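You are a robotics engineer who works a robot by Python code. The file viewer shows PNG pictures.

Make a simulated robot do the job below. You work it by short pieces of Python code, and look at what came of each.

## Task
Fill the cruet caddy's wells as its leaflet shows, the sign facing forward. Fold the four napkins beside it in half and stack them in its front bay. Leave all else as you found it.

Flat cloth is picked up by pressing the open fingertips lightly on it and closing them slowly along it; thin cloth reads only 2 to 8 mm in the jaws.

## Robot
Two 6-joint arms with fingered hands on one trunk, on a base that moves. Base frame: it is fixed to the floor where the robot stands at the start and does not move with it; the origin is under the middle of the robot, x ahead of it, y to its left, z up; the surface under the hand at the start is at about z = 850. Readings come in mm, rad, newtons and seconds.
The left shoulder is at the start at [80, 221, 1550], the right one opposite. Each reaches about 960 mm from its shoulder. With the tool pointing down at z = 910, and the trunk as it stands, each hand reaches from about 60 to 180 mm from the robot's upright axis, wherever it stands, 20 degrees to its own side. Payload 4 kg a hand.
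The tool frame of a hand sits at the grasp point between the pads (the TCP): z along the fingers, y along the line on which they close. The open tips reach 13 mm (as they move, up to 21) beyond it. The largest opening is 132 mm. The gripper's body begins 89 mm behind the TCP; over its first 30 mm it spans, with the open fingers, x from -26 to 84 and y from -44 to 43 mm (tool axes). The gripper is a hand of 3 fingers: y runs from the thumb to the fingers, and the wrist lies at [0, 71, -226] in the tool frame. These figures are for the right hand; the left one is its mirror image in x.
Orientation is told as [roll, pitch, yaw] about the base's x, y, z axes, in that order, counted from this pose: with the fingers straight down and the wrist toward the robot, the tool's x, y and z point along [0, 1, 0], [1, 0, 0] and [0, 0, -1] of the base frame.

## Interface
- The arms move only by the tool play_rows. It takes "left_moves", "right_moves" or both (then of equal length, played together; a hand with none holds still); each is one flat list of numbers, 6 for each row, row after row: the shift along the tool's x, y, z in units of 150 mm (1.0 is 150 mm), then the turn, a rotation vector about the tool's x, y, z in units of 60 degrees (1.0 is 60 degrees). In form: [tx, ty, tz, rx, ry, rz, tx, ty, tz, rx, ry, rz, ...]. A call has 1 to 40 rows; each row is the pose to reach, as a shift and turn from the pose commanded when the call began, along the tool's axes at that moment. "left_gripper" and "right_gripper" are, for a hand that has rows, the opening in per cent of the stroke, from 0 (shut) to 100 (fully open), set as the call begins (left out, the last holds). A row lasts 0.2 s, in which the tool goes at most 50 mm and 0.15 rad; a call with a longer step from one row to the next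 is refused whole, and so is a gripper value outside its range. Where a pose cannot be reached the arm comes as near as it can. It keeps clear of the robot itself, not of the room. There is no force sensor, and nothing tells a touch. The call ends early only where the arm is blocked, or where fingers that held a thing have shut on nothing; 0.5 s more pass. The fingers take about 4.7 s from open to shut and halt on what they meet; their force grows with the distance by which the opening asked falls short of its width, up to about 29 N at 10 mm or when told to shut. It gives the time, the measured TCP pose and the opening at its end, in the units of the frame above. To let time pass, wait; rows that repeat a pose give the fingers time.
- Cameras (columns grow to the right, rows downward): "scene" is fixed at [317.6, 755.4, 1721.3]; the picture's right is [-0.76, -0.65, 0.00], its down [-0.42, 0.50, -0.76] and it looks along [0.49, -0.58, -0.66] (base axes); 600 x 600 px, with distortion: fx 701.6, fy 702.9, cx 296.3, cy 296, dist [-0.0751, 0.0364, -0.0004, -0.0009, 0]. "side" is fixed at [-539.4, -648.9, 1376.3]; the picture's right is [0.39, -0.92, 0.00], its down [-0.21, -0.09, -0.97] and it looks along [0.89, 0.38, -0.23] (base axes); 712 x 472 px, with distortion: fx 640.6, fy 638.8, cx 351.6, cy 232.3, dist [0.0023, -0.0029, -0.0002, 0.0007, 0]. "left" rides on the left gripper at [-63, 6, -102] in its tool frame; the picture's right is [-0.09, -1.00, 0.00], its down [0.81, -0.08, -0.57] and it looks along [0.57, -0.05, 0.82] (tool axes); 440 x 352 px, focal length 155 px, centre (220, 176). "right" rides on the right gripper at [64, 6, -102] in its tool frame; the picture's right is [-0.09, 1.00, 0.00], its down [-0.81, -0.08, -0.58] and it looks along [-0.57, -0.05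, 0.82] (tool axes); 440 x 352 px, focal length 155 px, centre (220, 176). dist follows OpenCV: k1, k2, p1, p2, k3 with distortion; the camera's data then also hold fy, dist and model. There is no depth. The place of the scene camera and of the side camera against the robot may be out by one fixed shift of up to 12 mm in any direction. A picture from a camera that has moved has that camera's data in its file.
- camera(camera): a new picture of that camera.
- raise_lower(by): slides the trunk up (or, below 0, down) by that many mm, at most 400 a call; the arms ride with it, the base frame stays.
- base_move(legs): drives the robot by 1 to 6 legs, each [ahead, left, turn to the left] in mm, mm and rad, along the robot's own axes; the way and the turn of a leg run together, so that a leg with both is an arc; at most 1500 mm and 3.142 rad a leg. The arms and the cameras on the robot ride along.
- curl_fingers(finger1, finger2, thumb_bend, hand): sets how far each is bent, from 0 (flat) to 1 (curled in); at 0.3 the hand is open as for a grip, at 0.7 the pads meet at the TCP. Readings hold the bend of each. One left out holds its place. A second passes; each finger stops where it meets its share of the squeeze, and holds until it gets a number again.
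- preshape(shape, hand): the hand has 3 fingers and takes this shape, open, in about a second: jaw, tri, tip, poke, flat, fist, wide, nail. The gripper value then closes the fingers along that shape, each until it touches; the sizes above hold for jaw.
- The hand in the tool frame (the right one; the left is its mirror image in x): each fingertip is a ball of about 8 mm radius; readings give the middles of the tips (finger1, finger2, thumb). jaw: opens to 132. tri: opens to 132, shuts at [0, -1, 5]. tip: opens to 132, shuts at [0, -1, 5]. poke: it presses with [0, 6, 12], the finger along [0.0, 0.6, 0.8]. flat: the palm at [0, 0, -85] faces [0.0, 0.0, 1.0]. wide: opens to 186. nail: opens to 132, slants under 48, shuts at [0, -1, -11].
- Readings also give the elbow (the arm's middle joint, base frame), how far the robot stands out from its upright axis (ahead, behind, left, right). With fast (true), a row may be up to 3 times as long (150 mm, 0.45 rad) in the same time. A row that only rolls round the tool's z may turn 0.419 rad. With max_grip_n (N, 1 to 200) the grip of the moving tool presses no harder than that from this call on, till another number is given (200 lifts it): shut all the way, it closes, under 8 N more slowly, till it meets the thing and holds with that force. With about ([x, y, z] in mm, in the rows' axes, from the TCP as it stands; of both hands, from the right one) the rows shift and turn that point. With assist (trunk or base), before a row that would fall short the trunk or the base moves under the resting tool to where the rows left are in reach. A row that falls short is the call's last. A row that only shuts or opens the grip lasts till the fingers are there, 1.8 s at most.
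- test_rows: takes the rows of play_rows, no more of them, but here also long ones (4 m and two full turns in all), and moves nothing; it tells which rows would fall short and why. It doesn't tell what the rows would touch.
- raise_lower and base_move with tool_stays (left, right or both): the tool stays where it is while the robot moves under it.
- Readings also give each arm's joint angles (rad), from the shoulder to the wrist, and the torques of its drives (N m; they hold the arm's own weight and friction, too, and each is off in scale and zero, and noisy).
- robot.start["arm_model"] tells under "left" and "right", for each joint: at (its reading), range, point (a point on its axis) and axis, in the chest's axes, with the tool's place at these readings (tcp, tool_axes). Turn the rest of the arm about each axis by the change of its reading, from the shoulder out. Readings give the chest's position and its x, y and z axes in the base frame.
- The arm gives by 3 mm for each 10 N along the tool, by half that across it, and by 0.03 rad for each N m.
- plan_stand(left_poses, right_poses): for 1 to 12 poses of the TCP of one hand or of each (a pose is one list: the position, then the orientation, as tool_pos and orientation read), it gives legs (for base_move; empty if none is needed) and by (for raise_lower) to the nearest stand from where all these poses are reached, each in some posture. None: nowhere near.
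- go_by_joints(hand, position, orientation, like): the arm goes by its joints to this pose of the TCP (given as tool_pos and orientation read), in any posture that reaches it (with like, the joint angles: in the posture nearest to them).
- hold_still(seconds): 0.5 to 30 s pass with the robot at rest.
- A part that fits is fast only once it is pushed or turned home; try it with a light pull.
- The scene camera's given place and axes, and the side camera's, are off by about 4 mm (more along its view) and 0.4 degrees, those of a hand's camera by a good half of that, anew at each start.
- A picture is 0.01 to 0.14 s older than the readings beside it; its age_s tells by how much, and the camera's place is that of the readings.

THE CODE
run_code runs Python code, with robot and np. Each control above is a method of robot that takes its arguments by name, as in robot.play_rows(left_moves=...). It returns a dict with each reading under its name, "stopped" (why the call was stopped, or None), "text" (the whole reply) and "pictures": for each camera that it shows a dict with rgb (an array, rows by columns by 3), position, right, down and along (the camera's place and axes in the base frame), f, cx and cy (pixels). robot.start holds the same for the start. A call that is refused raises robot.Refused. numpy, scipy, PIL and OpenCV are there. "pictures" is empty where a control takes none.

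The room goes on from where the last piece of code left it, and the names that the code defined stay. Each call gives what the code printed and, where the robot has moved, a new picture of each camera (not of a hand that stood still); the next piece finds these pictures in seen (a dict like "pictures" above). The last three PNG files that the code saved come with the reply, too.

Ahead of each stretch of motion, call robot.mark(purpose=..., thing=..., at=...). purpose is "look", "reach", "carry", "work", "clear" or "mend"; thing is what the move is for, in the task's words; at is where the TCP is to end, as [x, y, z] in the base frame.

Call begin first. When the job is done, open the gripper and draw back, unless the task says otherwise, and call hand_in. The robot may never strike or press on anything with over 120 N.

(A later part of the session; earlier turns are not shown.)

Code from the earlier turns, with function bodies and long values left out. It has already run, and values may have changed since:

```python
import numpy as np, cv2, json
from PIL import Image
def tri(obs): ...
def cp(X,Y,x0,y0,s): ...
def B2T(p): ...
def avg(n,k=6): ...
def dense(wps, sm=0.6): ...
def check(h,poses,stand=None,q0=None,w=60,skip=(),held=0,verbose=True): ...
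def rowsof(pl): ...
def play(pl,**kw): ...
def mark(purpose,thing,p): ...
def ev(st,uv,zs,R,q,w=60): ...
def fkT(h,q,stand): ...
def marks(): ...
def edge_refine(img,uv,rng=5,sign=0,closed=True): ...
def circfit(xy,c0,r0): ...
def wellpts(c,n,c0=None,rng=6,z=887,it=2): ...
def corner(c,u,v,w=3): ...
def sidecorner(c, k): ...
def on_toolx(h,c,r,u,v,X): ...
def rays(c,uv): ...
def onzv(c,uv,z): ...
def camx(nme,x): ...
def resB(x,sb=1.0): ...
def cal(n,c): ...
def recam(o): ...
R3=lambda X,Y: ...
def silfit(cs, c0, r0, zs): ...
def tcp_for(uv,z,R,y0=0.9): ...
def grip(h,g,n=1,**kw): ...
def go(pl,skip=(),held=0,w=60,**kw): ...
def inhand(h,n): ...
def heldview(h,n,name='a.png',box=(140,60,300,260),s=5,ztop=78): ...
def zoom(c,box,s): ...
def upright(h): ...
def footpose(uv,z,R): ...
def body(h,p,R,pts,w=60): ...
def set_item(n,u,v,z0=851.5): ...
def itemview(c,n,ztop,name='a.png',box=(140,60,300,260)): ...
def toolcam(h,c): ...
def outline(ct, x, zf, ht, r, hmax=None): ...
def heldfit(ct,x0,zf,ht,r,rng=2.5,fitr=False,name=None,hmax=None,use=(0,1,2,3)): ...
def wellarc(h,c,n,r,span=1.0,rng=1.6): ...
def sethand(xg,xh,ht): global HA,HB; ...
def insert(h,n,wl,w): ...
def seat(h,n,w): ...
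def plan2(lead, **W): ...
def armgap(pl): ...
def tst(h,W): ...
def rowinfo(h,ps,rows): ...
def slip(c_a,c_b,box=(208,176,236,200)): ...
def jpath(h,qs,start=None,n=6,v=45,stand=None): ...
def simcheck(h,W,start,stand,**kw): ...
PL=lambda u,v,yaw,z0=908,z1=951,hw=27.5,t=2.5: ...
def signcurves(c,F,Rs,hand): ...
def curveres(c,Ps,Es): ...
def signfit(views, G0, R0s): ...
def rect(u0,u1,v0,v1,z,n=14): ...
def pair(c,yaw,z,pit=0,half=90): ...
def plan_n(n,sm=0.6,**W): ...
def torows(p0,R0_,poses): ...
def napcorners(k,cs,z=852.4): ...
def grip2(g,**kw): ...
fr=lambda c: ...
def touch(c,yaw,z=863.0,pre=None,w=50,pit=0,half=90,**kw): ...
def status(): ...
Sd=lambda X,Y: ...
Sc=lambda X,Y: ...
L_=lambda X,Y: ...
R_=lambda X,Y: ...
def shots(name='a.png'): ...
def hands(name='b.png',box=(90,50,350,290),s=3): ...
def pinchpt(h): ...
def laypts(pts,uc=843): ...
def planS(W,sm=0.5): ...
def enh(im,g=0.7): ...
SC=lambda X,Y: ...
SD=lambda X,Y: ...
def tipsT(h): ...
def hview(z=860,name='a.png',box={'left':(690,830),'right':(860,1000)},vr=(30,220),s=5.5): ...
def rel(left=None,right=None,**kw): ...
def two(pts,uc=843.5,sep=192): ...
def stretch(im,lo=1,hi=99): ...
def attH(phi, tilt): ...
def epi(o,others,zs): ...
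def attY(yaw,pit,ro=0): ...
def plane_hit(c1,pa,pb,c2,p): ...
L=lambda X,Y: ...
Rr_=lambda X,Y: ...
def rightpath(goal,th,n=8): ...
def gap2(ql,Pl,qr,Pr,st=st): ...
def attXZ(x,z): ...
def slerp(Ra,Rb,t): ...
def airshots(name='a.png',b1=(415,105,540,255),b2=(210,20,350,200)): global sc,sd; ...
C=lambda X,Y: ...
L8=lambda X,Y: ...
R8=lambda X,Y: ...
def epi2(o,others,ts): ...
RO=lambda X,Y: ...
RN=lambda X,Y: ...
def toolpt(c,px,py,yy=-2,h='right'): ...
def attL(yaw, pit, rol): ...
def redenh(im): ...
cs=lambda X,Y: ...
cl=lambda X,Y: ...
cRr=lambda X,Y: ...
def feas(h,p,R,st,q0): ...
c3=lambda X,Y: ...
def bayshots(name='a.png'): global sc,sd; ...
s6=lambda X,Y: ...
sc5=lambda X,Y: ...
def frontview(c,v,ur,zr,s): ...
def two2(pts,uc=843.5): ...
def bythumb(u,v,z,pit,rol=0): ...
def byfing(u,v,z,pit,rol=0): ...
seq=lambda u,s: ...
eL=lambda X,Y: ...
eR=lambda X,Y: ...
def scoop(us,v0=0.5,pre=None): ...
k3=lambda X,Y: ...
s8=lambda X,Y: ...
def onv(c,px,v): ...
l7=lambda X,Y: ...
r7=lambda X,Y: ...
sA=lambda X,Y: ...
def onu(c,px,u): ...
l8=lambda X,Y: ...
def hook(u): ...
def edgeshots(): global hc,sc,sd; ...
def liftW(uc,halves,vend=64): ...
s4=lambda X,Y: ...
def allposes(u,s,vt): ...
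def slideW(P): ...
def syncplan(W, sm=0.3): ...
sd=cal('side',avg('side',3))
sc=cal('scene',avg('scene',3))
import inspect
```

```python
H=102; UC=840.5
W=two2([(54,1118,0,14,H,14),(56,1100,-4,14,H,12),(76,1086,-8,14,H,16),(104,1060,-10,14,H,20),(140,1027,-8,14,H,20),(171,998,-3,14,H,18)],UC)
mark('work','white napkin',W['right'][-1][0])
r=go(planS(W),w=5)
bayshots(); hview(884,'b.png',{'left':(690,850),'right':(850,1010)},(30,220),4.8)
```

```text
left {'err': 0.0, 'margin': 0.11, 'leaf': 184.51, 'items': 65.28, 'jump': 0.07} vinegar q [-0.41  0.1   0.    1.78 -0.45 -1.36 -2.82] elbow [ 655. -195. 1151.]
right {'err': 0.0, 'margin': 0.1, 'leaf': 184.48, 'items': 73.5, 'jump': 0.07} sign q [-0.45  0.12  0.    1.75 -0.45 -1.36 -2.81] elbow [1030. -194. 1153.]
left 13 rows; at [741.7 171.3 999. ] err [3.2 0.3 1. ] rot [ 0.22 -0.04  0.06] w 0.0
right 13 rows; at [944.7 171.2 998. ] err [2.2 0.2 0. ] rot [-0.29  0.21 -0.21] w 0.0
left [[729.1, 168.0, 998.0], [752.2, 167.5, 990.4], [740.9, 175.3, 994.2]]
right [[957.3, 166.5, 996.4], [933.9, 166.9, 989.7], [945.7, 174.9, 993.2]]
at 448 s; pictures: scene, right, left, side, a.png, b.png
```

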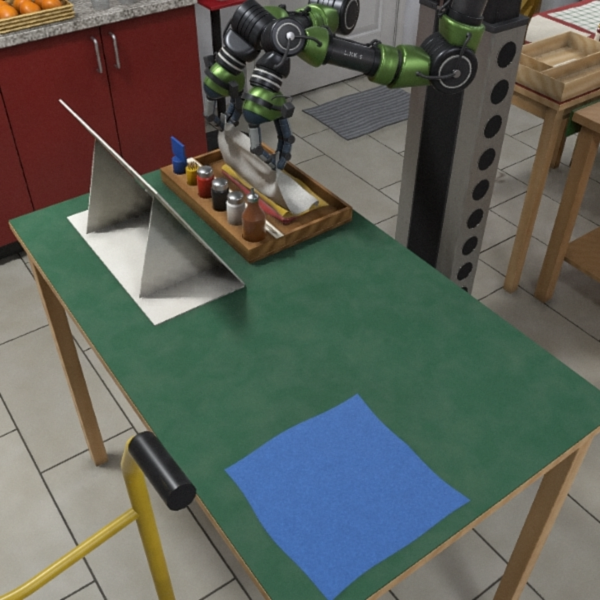

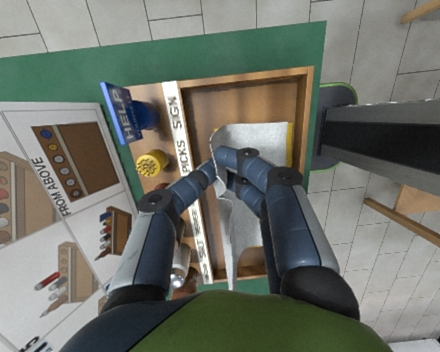

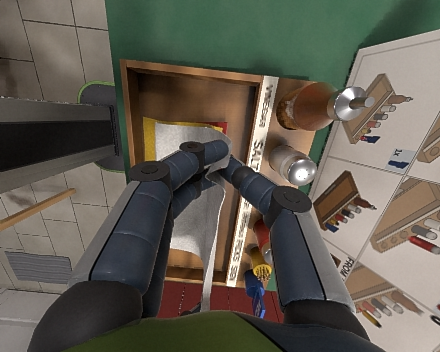

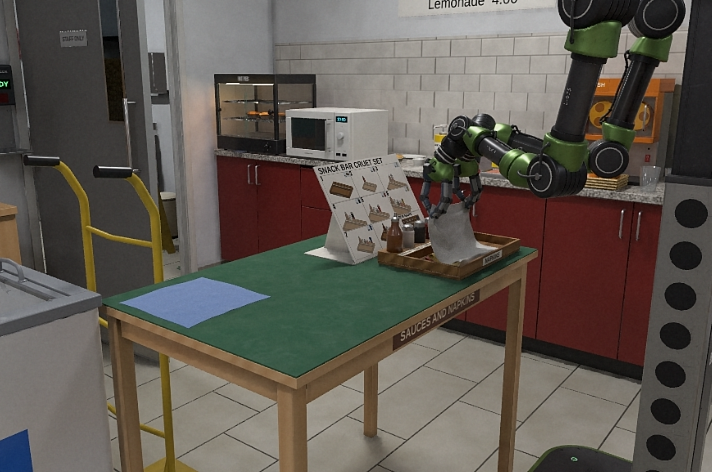

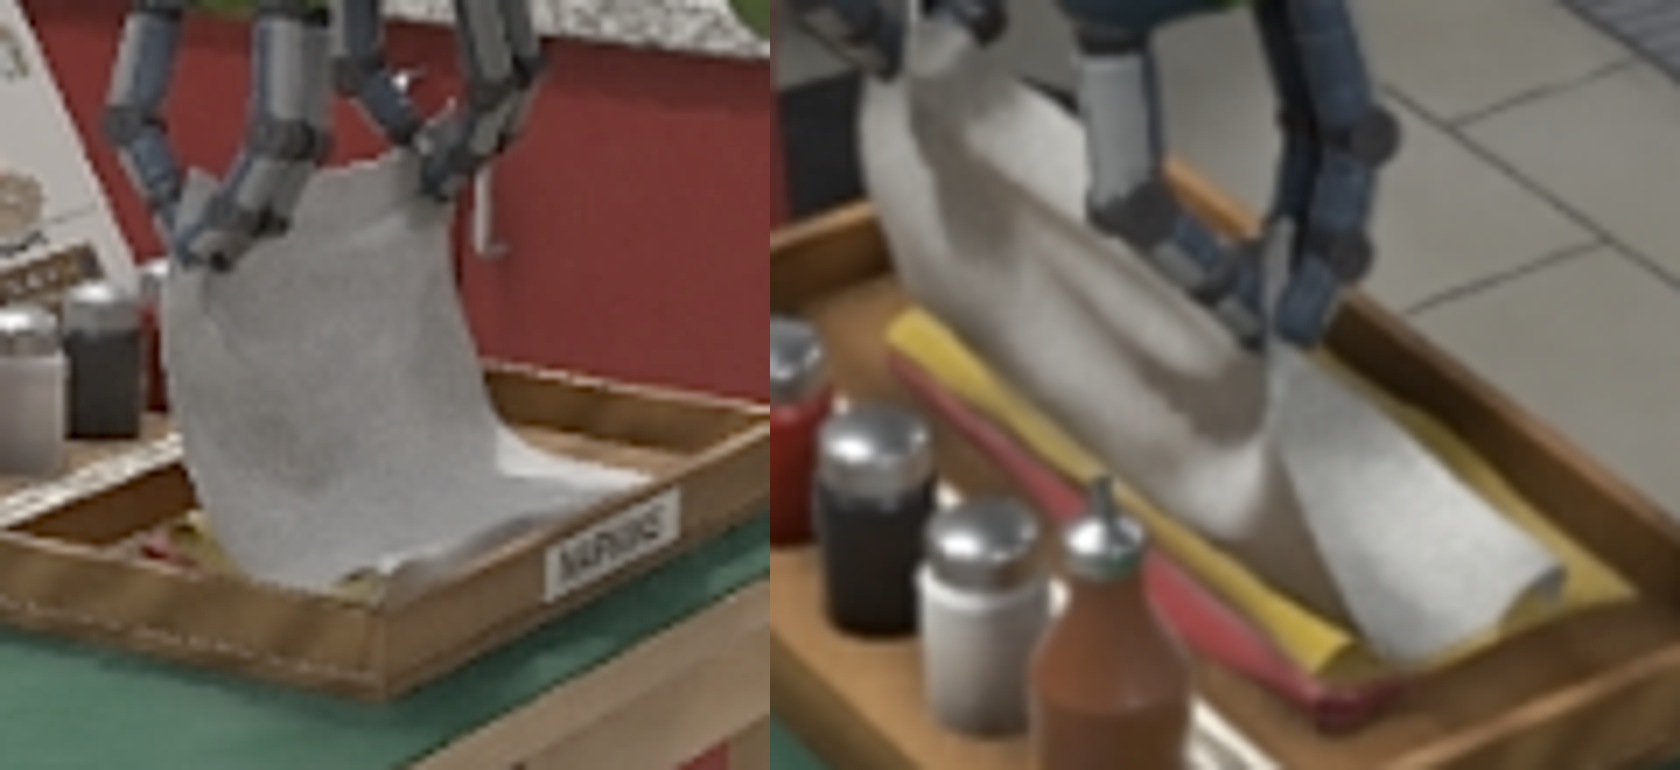

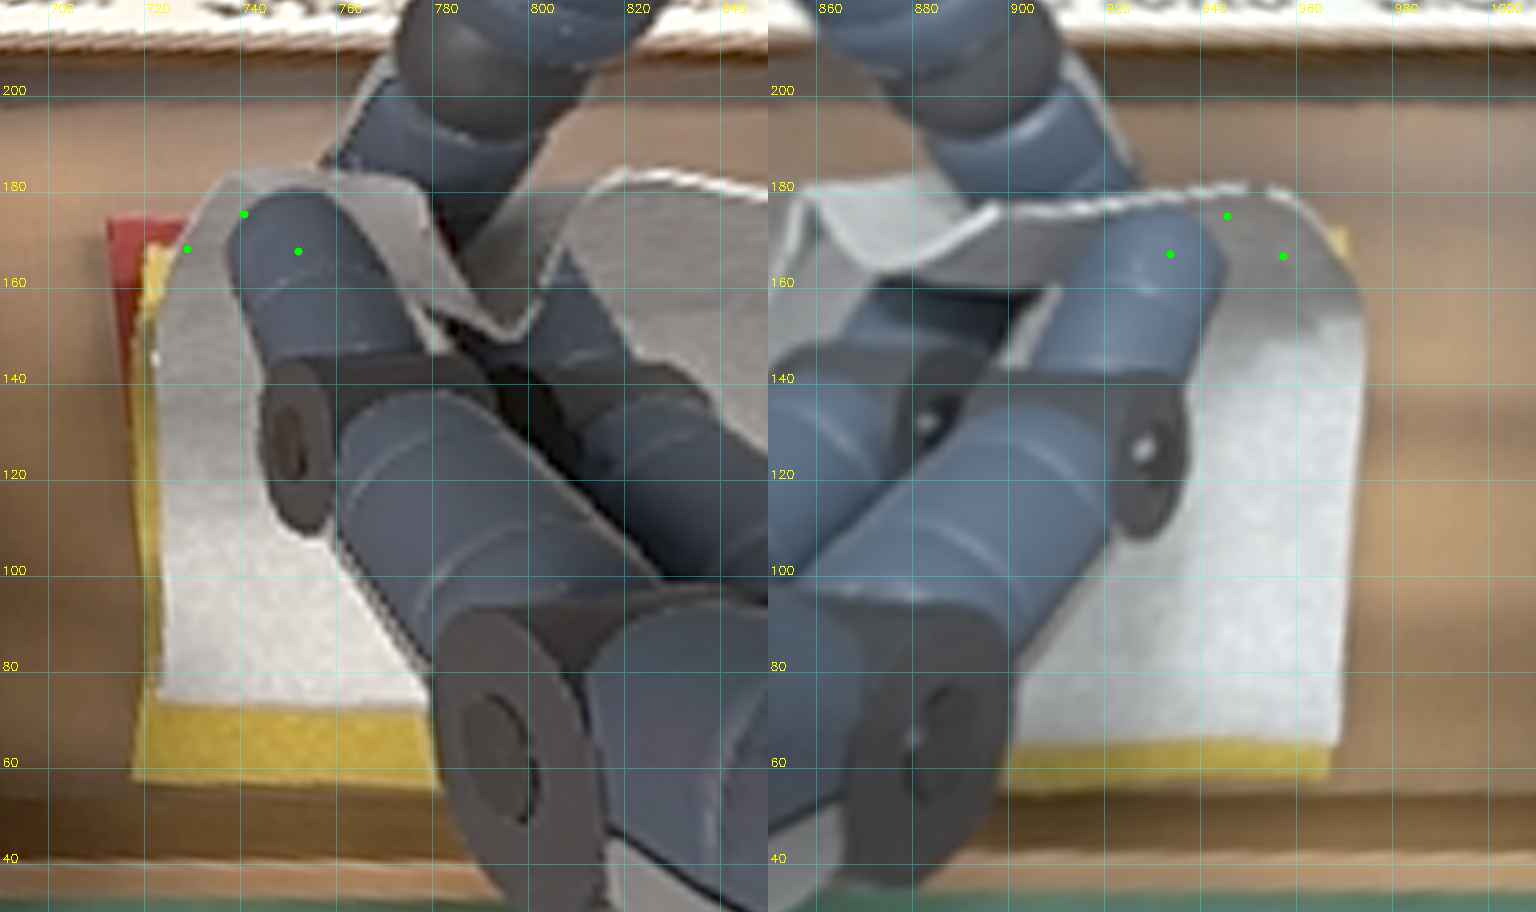

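```python
sd=cal('side',avg('side',16)); sc=cal('scene',avg('scene',16))
Image.fromarray(np.hstack([enh(zoom(sd,(430,235,510,285),11),0.7)[:550],enh(zoom(sc,(275,175,335,225),11),0.9)[:550]])).save('a.png')
hc=[cal(h,avg(h,8)) for h in ['left','right']]
Image.fromarray(np.hstack([zoom(hc[0],(120,100,260,290),5),zoom(hc[1],(180,100,320,290),5)])).save('b.png')
```

```text
at 448 s; pictures: a.png, b.png
```

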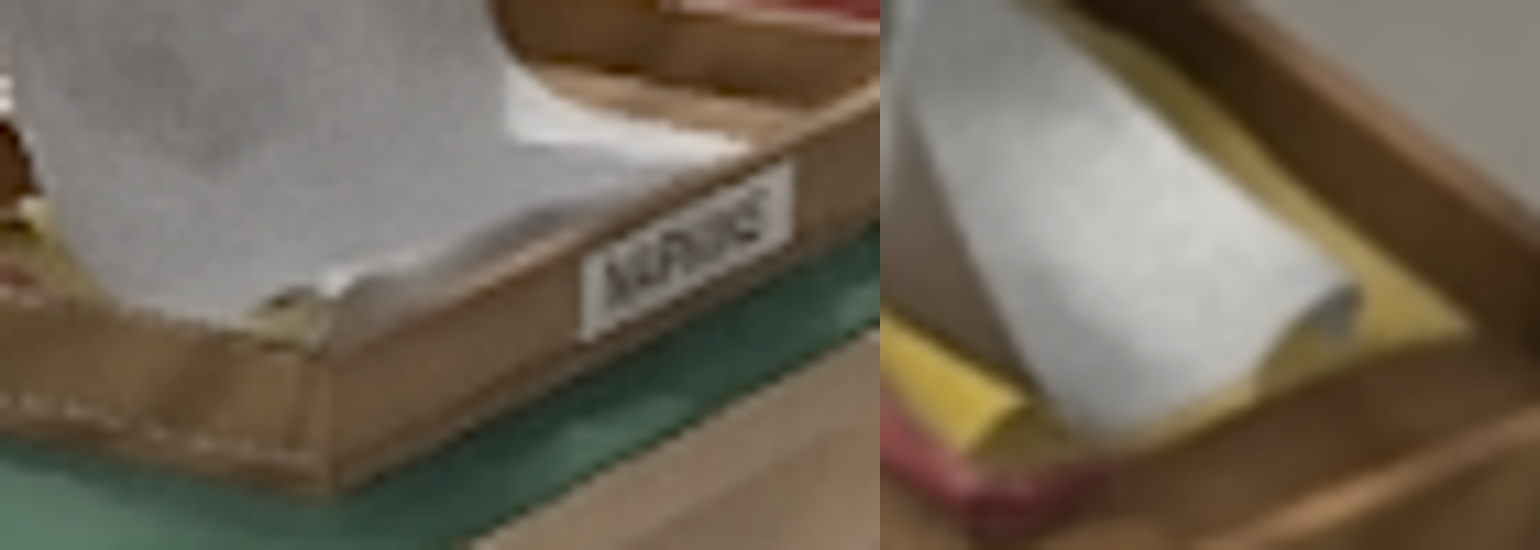

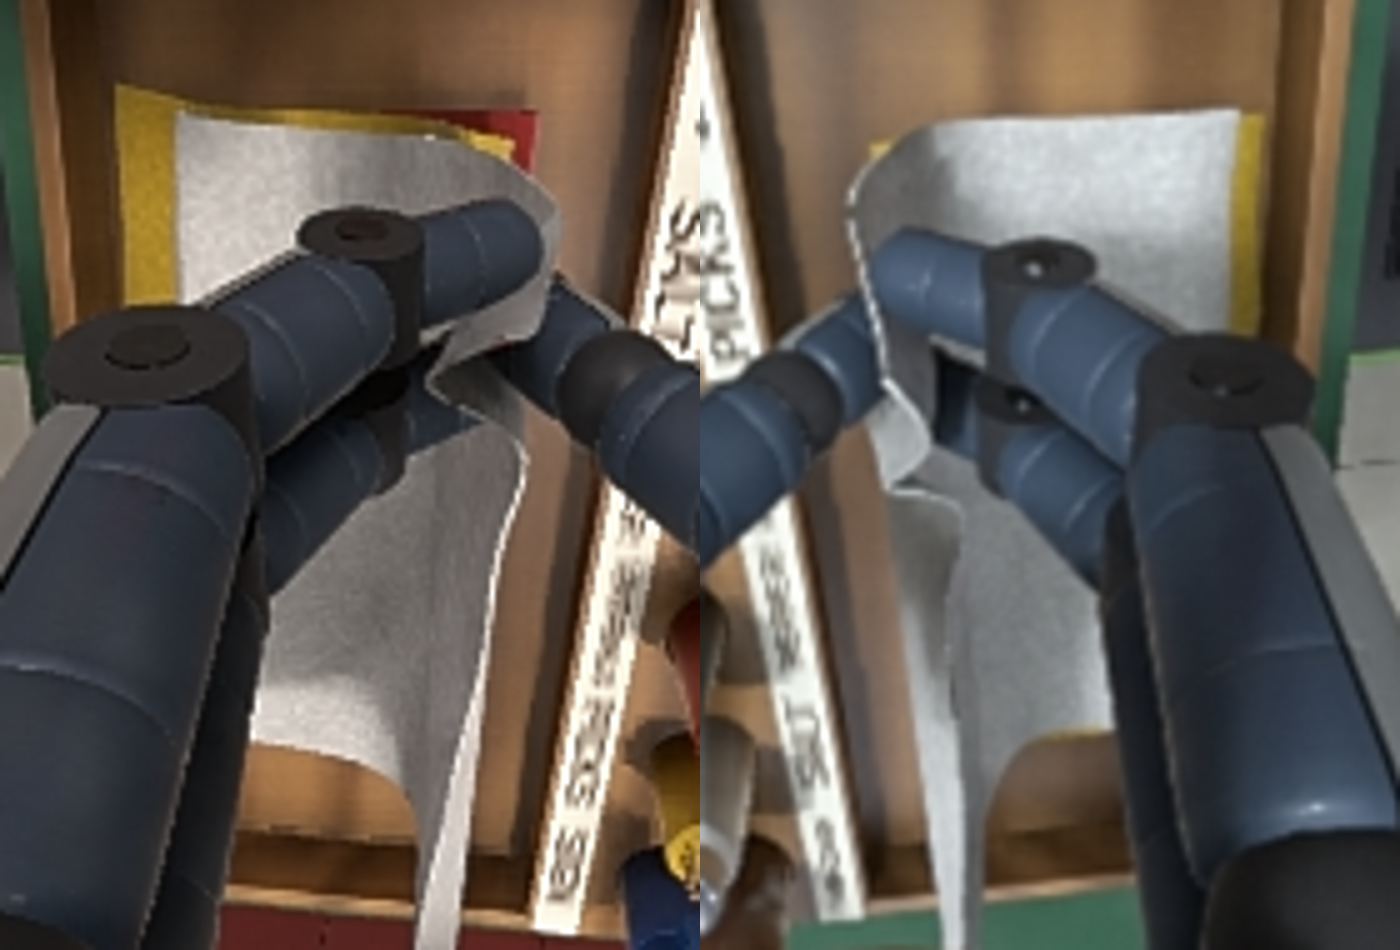

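```python
H=102; UC=840.5
W=two2([(138,1034,-6,14,H,24),(98,1080,-4,14,H,26),(62,1116,0,14,H,26),(10,1122,0,14,H,26),(-14,1108,0,14,H,20),(-12,1088,0,14,H,14),(40,1082,-3,14,H,18),(96,1077,-8,14,H,16)],UC)
pl=planS(W)
for h in pl: check(h,pl[h],w=5)
print(len(pl['left']), robot.test_rows(**rowsof(pl))['text'][:300])
```

```text
left {'err': 0.0, 'margin': 0.11, 'leaf': 191.89, 'items': 72.96, 'jump': 0.09} vinegar q [-0.48  0.05  0.    2.1  -0.45 -1.71 -2.89] elbow [ 651. -213. 1148.]
right {'err': 0.04, 'margin': 0.13, 'leaf': 191.28, 'items': 79.93, 'jump': 0.09} sign q [-0.51  0.07  0.    2.07 -0.45 -1.71 -2.88] elbow [1034. -212. 1149.]
20 every row is in reach
left fingertips at the last pose, as now bent (base frame): [[1110.0, -242.0, 1075.0], [1132.0, -249.0, 1069.0], [1122.0, -238.0, 1072.0]]
right fingertips at the last pose, as now bent (base frame): [[1332.0, -302.0, 1075.0], [1310.0, -295.0, 1069.0], [1323.0, -290.0, 1071.0]]
at 448 s; pictures: scene, side
```

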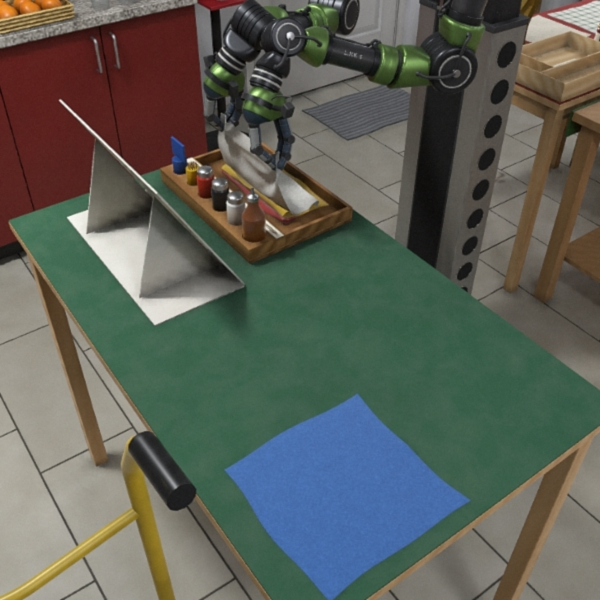

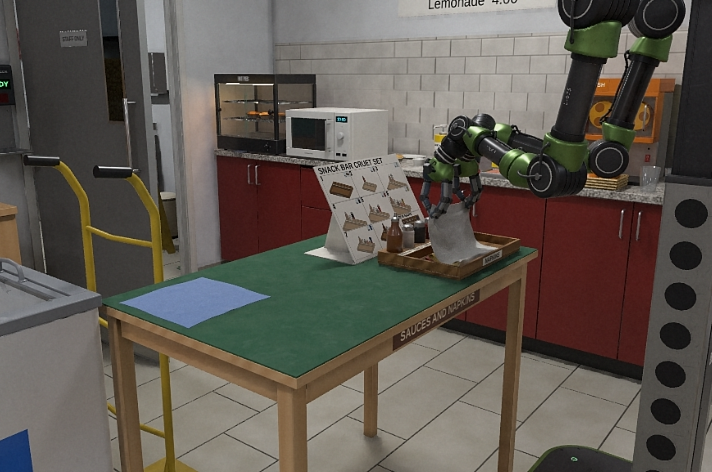

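```python
H=101.5; UC=840.5
W=two2([(138,1034,-6,14,H,24),(98,1080,-4,14,H,26),(62,1118,0,14,H,26),(5,1122,0,14,H,24),(-22,1112,0,14,H,14),(-20,1089,0,14,H,10),(40,1082,-3,14,H,18),(94,1077,-8,14,H,15)],UC)
mark('mend','white napkin',W['right'][-1][0])
r=go(planS(W),w=5)
bayshots(); hview(884,'b.png',{'left':(690,850),'right':(850,1010)},(10,200),4.8)
```

```text
left {'err': 0.0, 'margin': 0.1, 'leaf': 192.5, 'items': 73.5, 'jump': 0.09} vinegar q [-0.48  0.05  0.    2.1  -0.45 -1.71 -2.88] elbow [ 650. -215. 1147.]
right {'err': 0.05, 'margin': 0.12, 'leaf': 191.58, 'items': 80.27, 'jump': 0.09} sign q [-0.52  0.07  0.    2.07 -0.45 -1.71 -2.87] elbow [1034. -214. 1149.]
left 22 rows; at [ 738.8   93.1 1076.6] err [-0.2 -0.9 -0.4] rot [-0.03 -0.04 -0.24] w 0.0
right 22 rows; at [ 941.9   92.2 1077. ] err [-0.1 -1.8  0. ] rot [ 0.48 -0.21  0.36] w 0.0
left [[726.3, 89.6, 1075.9], [749.4, 88.8, 1068.3], [738.0, 96.7, 1071.5]]
right [[954.5, 87.3, 1075.9], [931.2, 87.5, 1069.0], [943.0, 95.6, 1071.9]]
at 453 s; pictures: scene, right, left, side, a.png, b.png
```

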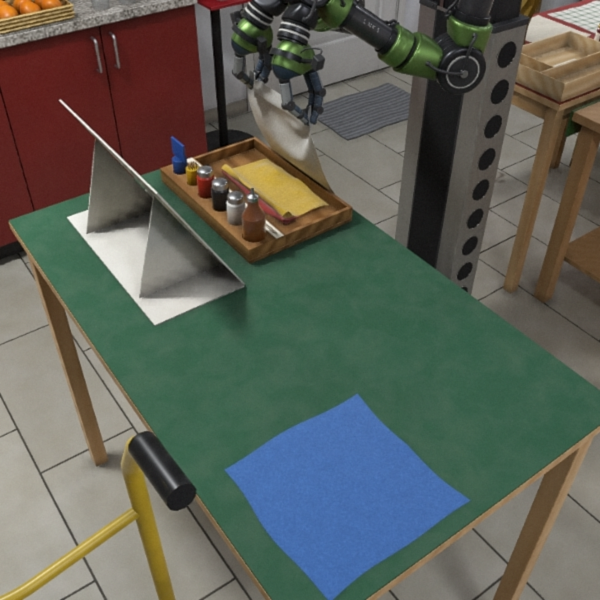

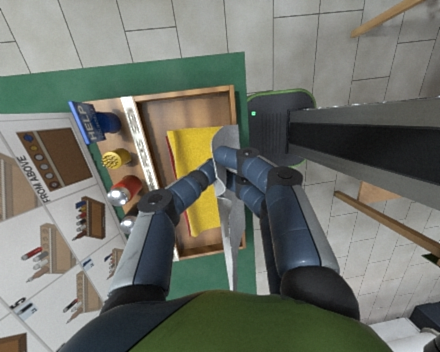

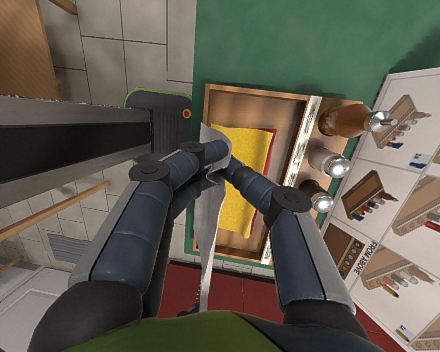

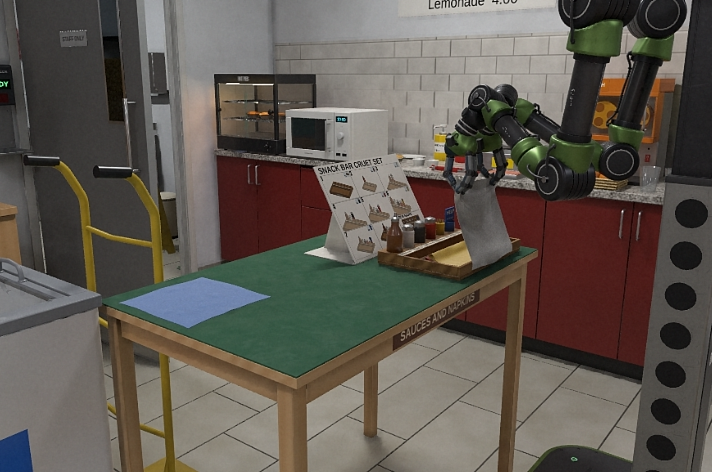

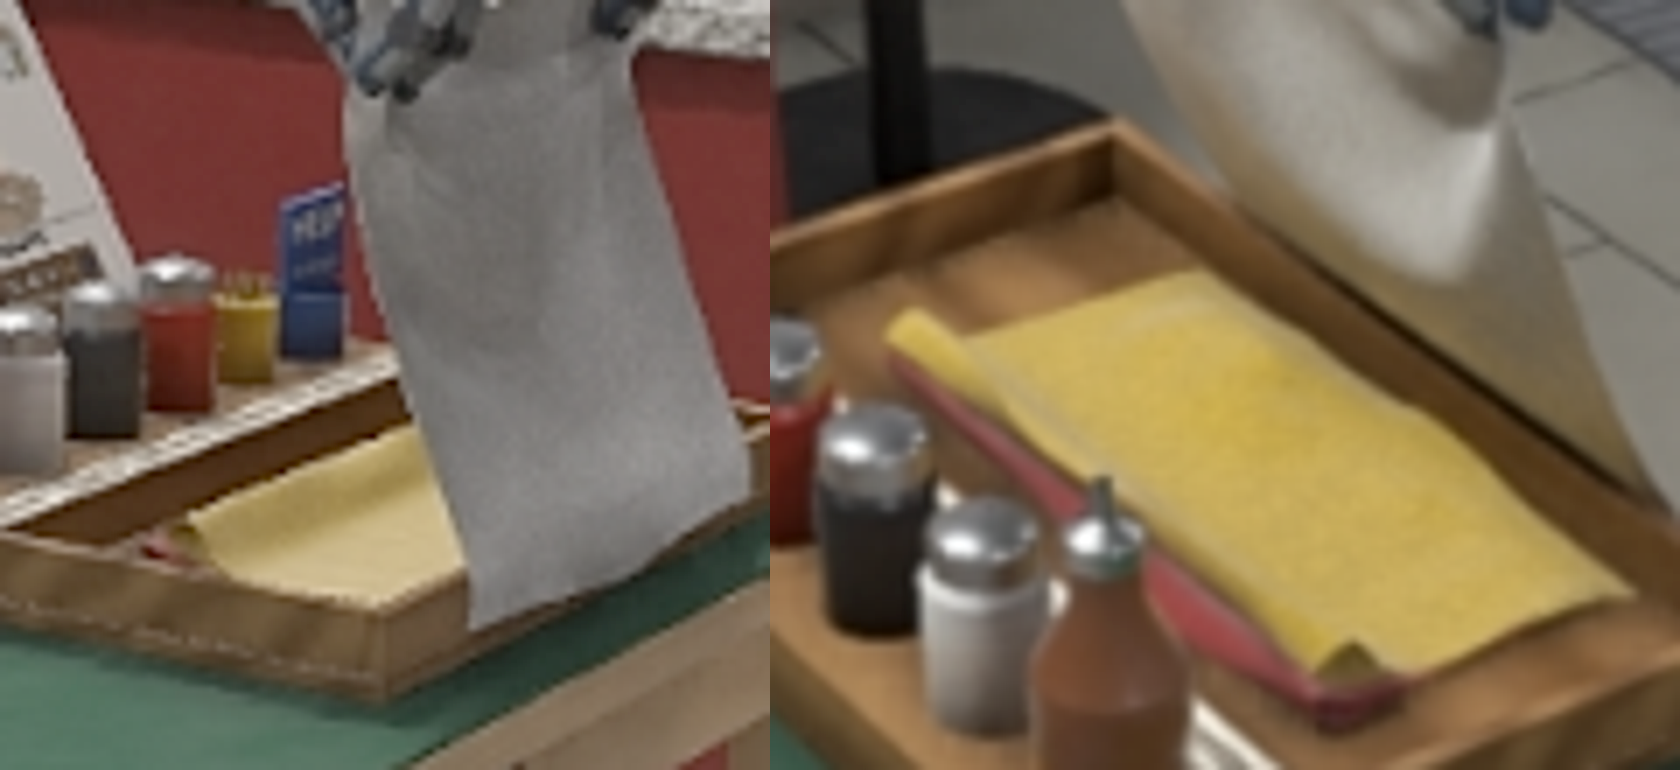

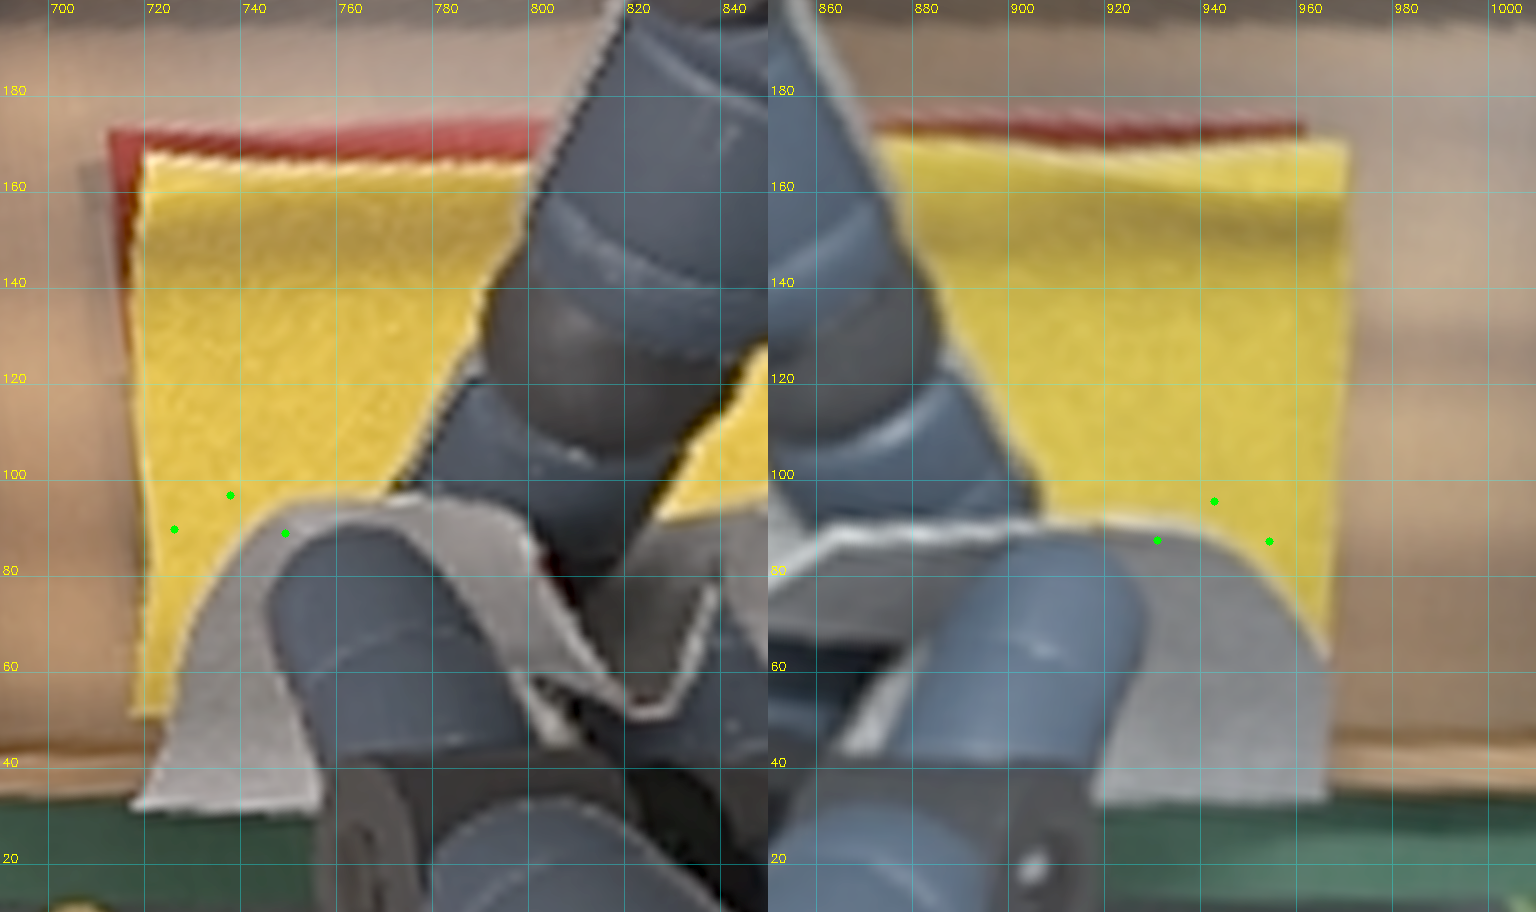

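```python
W=two2([(126,1056,-8,14,H,18),(160,1030,-8,14,H,18),(190,1011,-6,14,H,12)],UC)
mark('work','white napkin',W['right'][-1][0])
r=go(planS(W),w=5)
bayshots(); hview(884,'b.png',{'left':(690,850),'right':(850,1010)},(10,200),4.8)
```

```text
left {'err': 0.02, 'margin': 0.12, 'leaf': 171.27, 'items': 58.38, 'jump': 0.06} vinegar q [-0.39  0.19  0.    1.72 -0.42 -1.42 -2.86] elbow [ 665. -166. 1159.]
right {'err': 0.02, 'margin': 0.13, 'leaf': 171.24, 'items': 68.32, 'jump': 0.06} sign q [-0.42  0.21  0.    1.69 -0.42 -1.42 -2.85] elbow [1020. -165. 1161.]
left 9 rows; at [ 738.7  190.9 1011.4] err [-0.3  0.9  0.4] rot [-0.26  0.24  0.11] w 0.0
right 9 rows; at [ 942.   190.6 1010.5] err [-0.   0.6 -0.5] rot [-0.48  0.16 -0.06] w 0.0
left [[726.1, 187.5, 1010.6], [749.3, 186.8, 1003.0], [737.9, 194.7, 1006.4]]
right [[954.6, 185.7, 1009.2], [931.2, 186.0, 1002.5], [943.0, 194.1, 1005.5]]
at 456 s; pictures: scene, right, left, side, a.png, b.png
```

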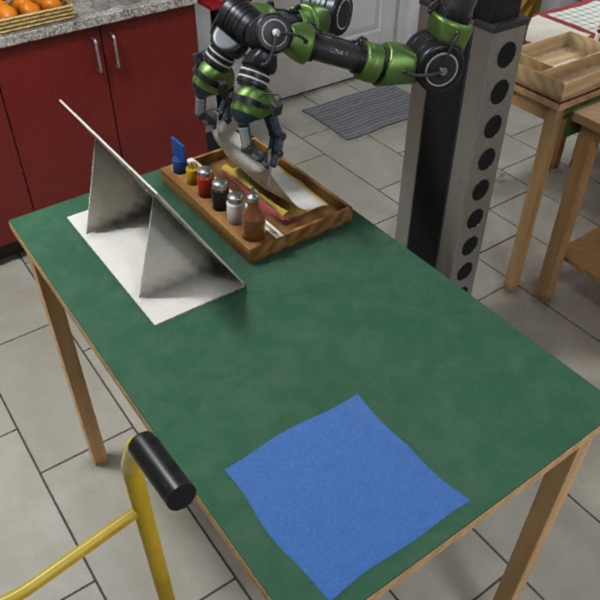

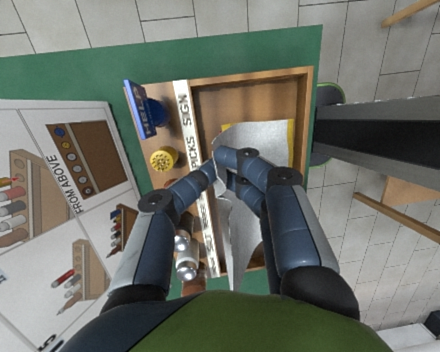

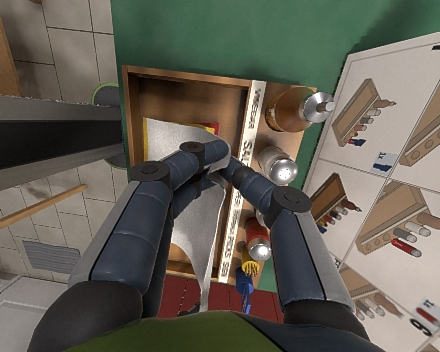

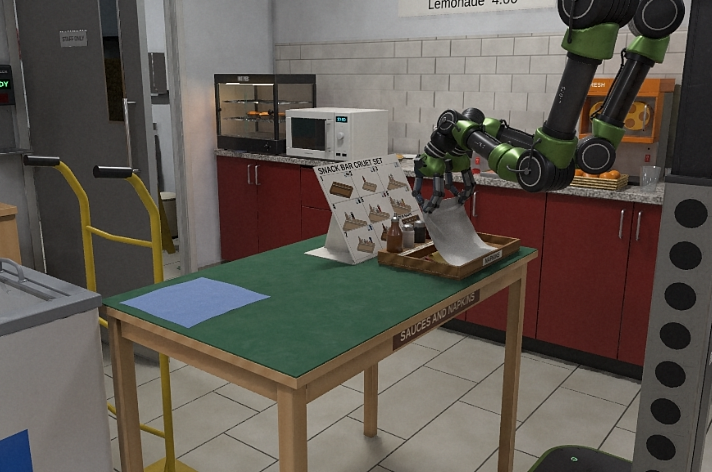

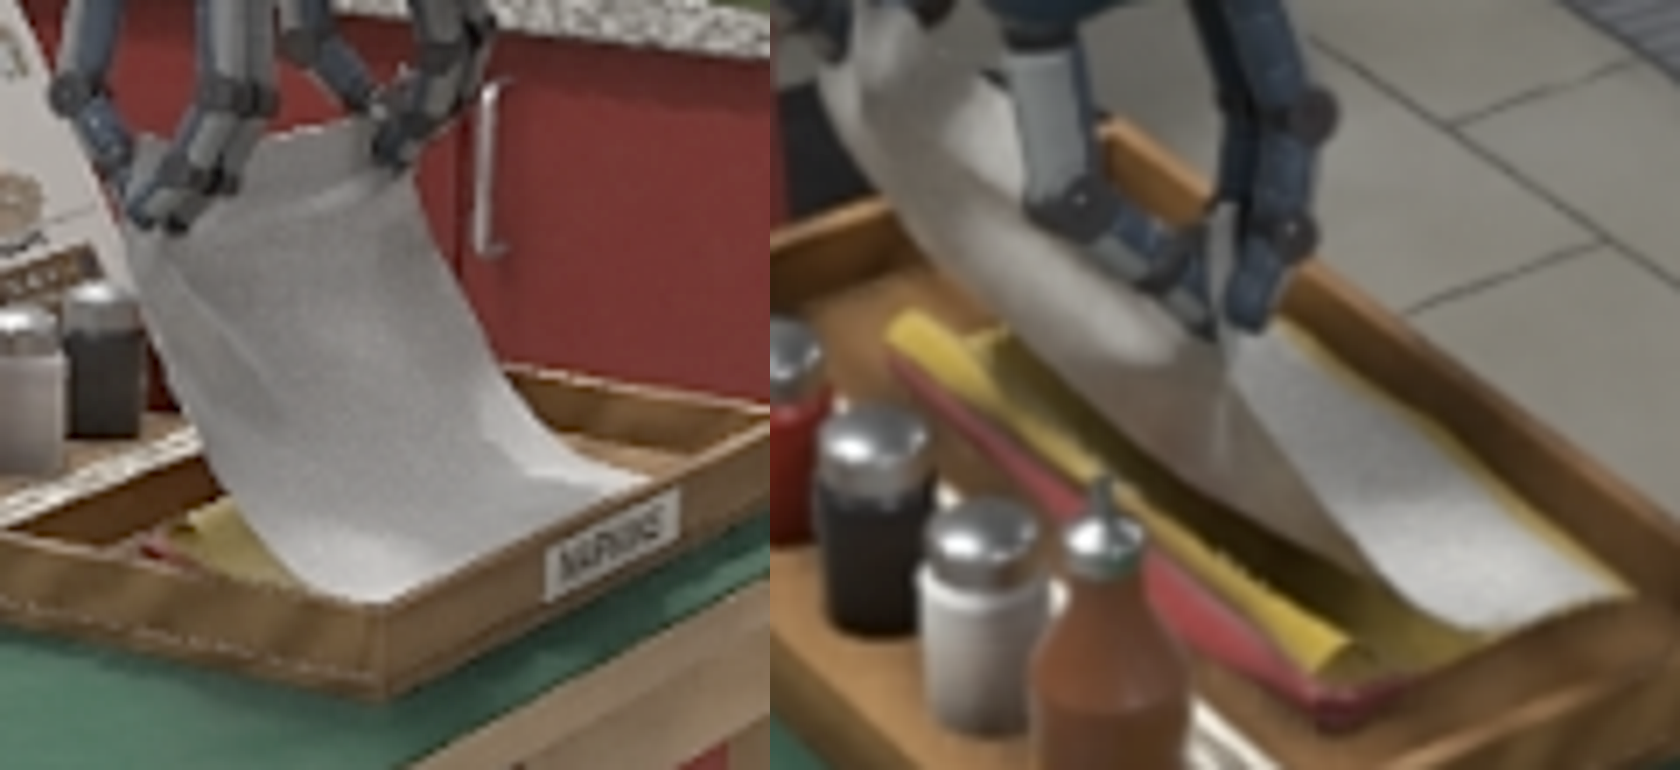

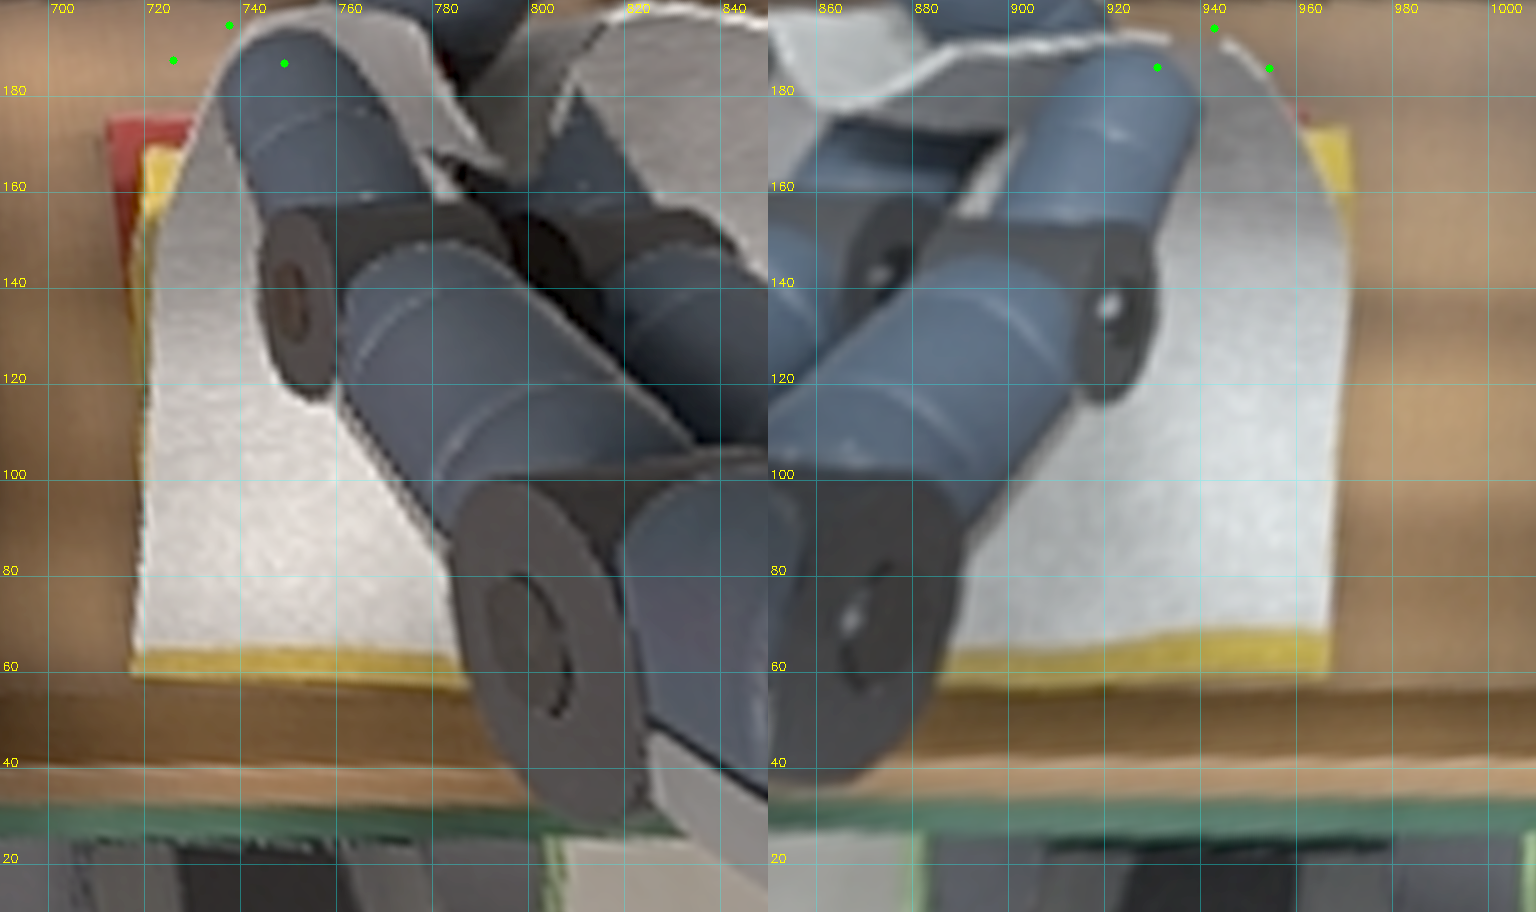

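```python
H=101.5; UC=841
W=two2([(186,992,-1,14,H,14),(176,978,3,13,H,14),(160,957,11,10,H,16),(136,931,18,7,H,16),(115,912,22,6,H,10)],UC)
mark('work','white napkin',W['right'][-1][0])
r=go(planS(W),w=5)
bayshots(); hview(890,'b.png',{'left':(690,850),'right':(850,1010)},(30,220),4.8)
```

```text
left {'err': 0.01, 'margin': 0.15, 'leaf': 170.43, 'items': 55.27, 'jump': 0.09} vinegar q [-0.52 -0.3   0.    1.81 -0.85 -0.71 -2.24] elbow [ 586. -328. 1150.]
right {'err': 0.01, 'margin': 0.16, 'leaf': 170.13, 'items': 60.69, 'jump': 0.09} picks q [-0.56 -0.28  0.    1.79 -0.86 -0.72 -2.23] elbow [1099. -326. 1149.]
left 12 rows; at [738.3 114.4 912. ] err [-1.2 -0.6  0. ] rot [ 0.01 -0.05  0.15] w 0.0
right 12 rows; at [942.4 115.5 911.6] err [-0.1  0.5 -0.4] rot [ 0.24  0.   -0.14] w 0.0
left [[726.0, 114.2, 906.7], [749.8, 113.5, 903.9], [738.4, 120.2, 909.8]]
right [[954.9, 113.2, 906.8], [930.8, 114.0, 903.6], [942.6, 121.0, 908.8]]
at 459 s; pictures: scene, right, left, side, a.png, b.png
```

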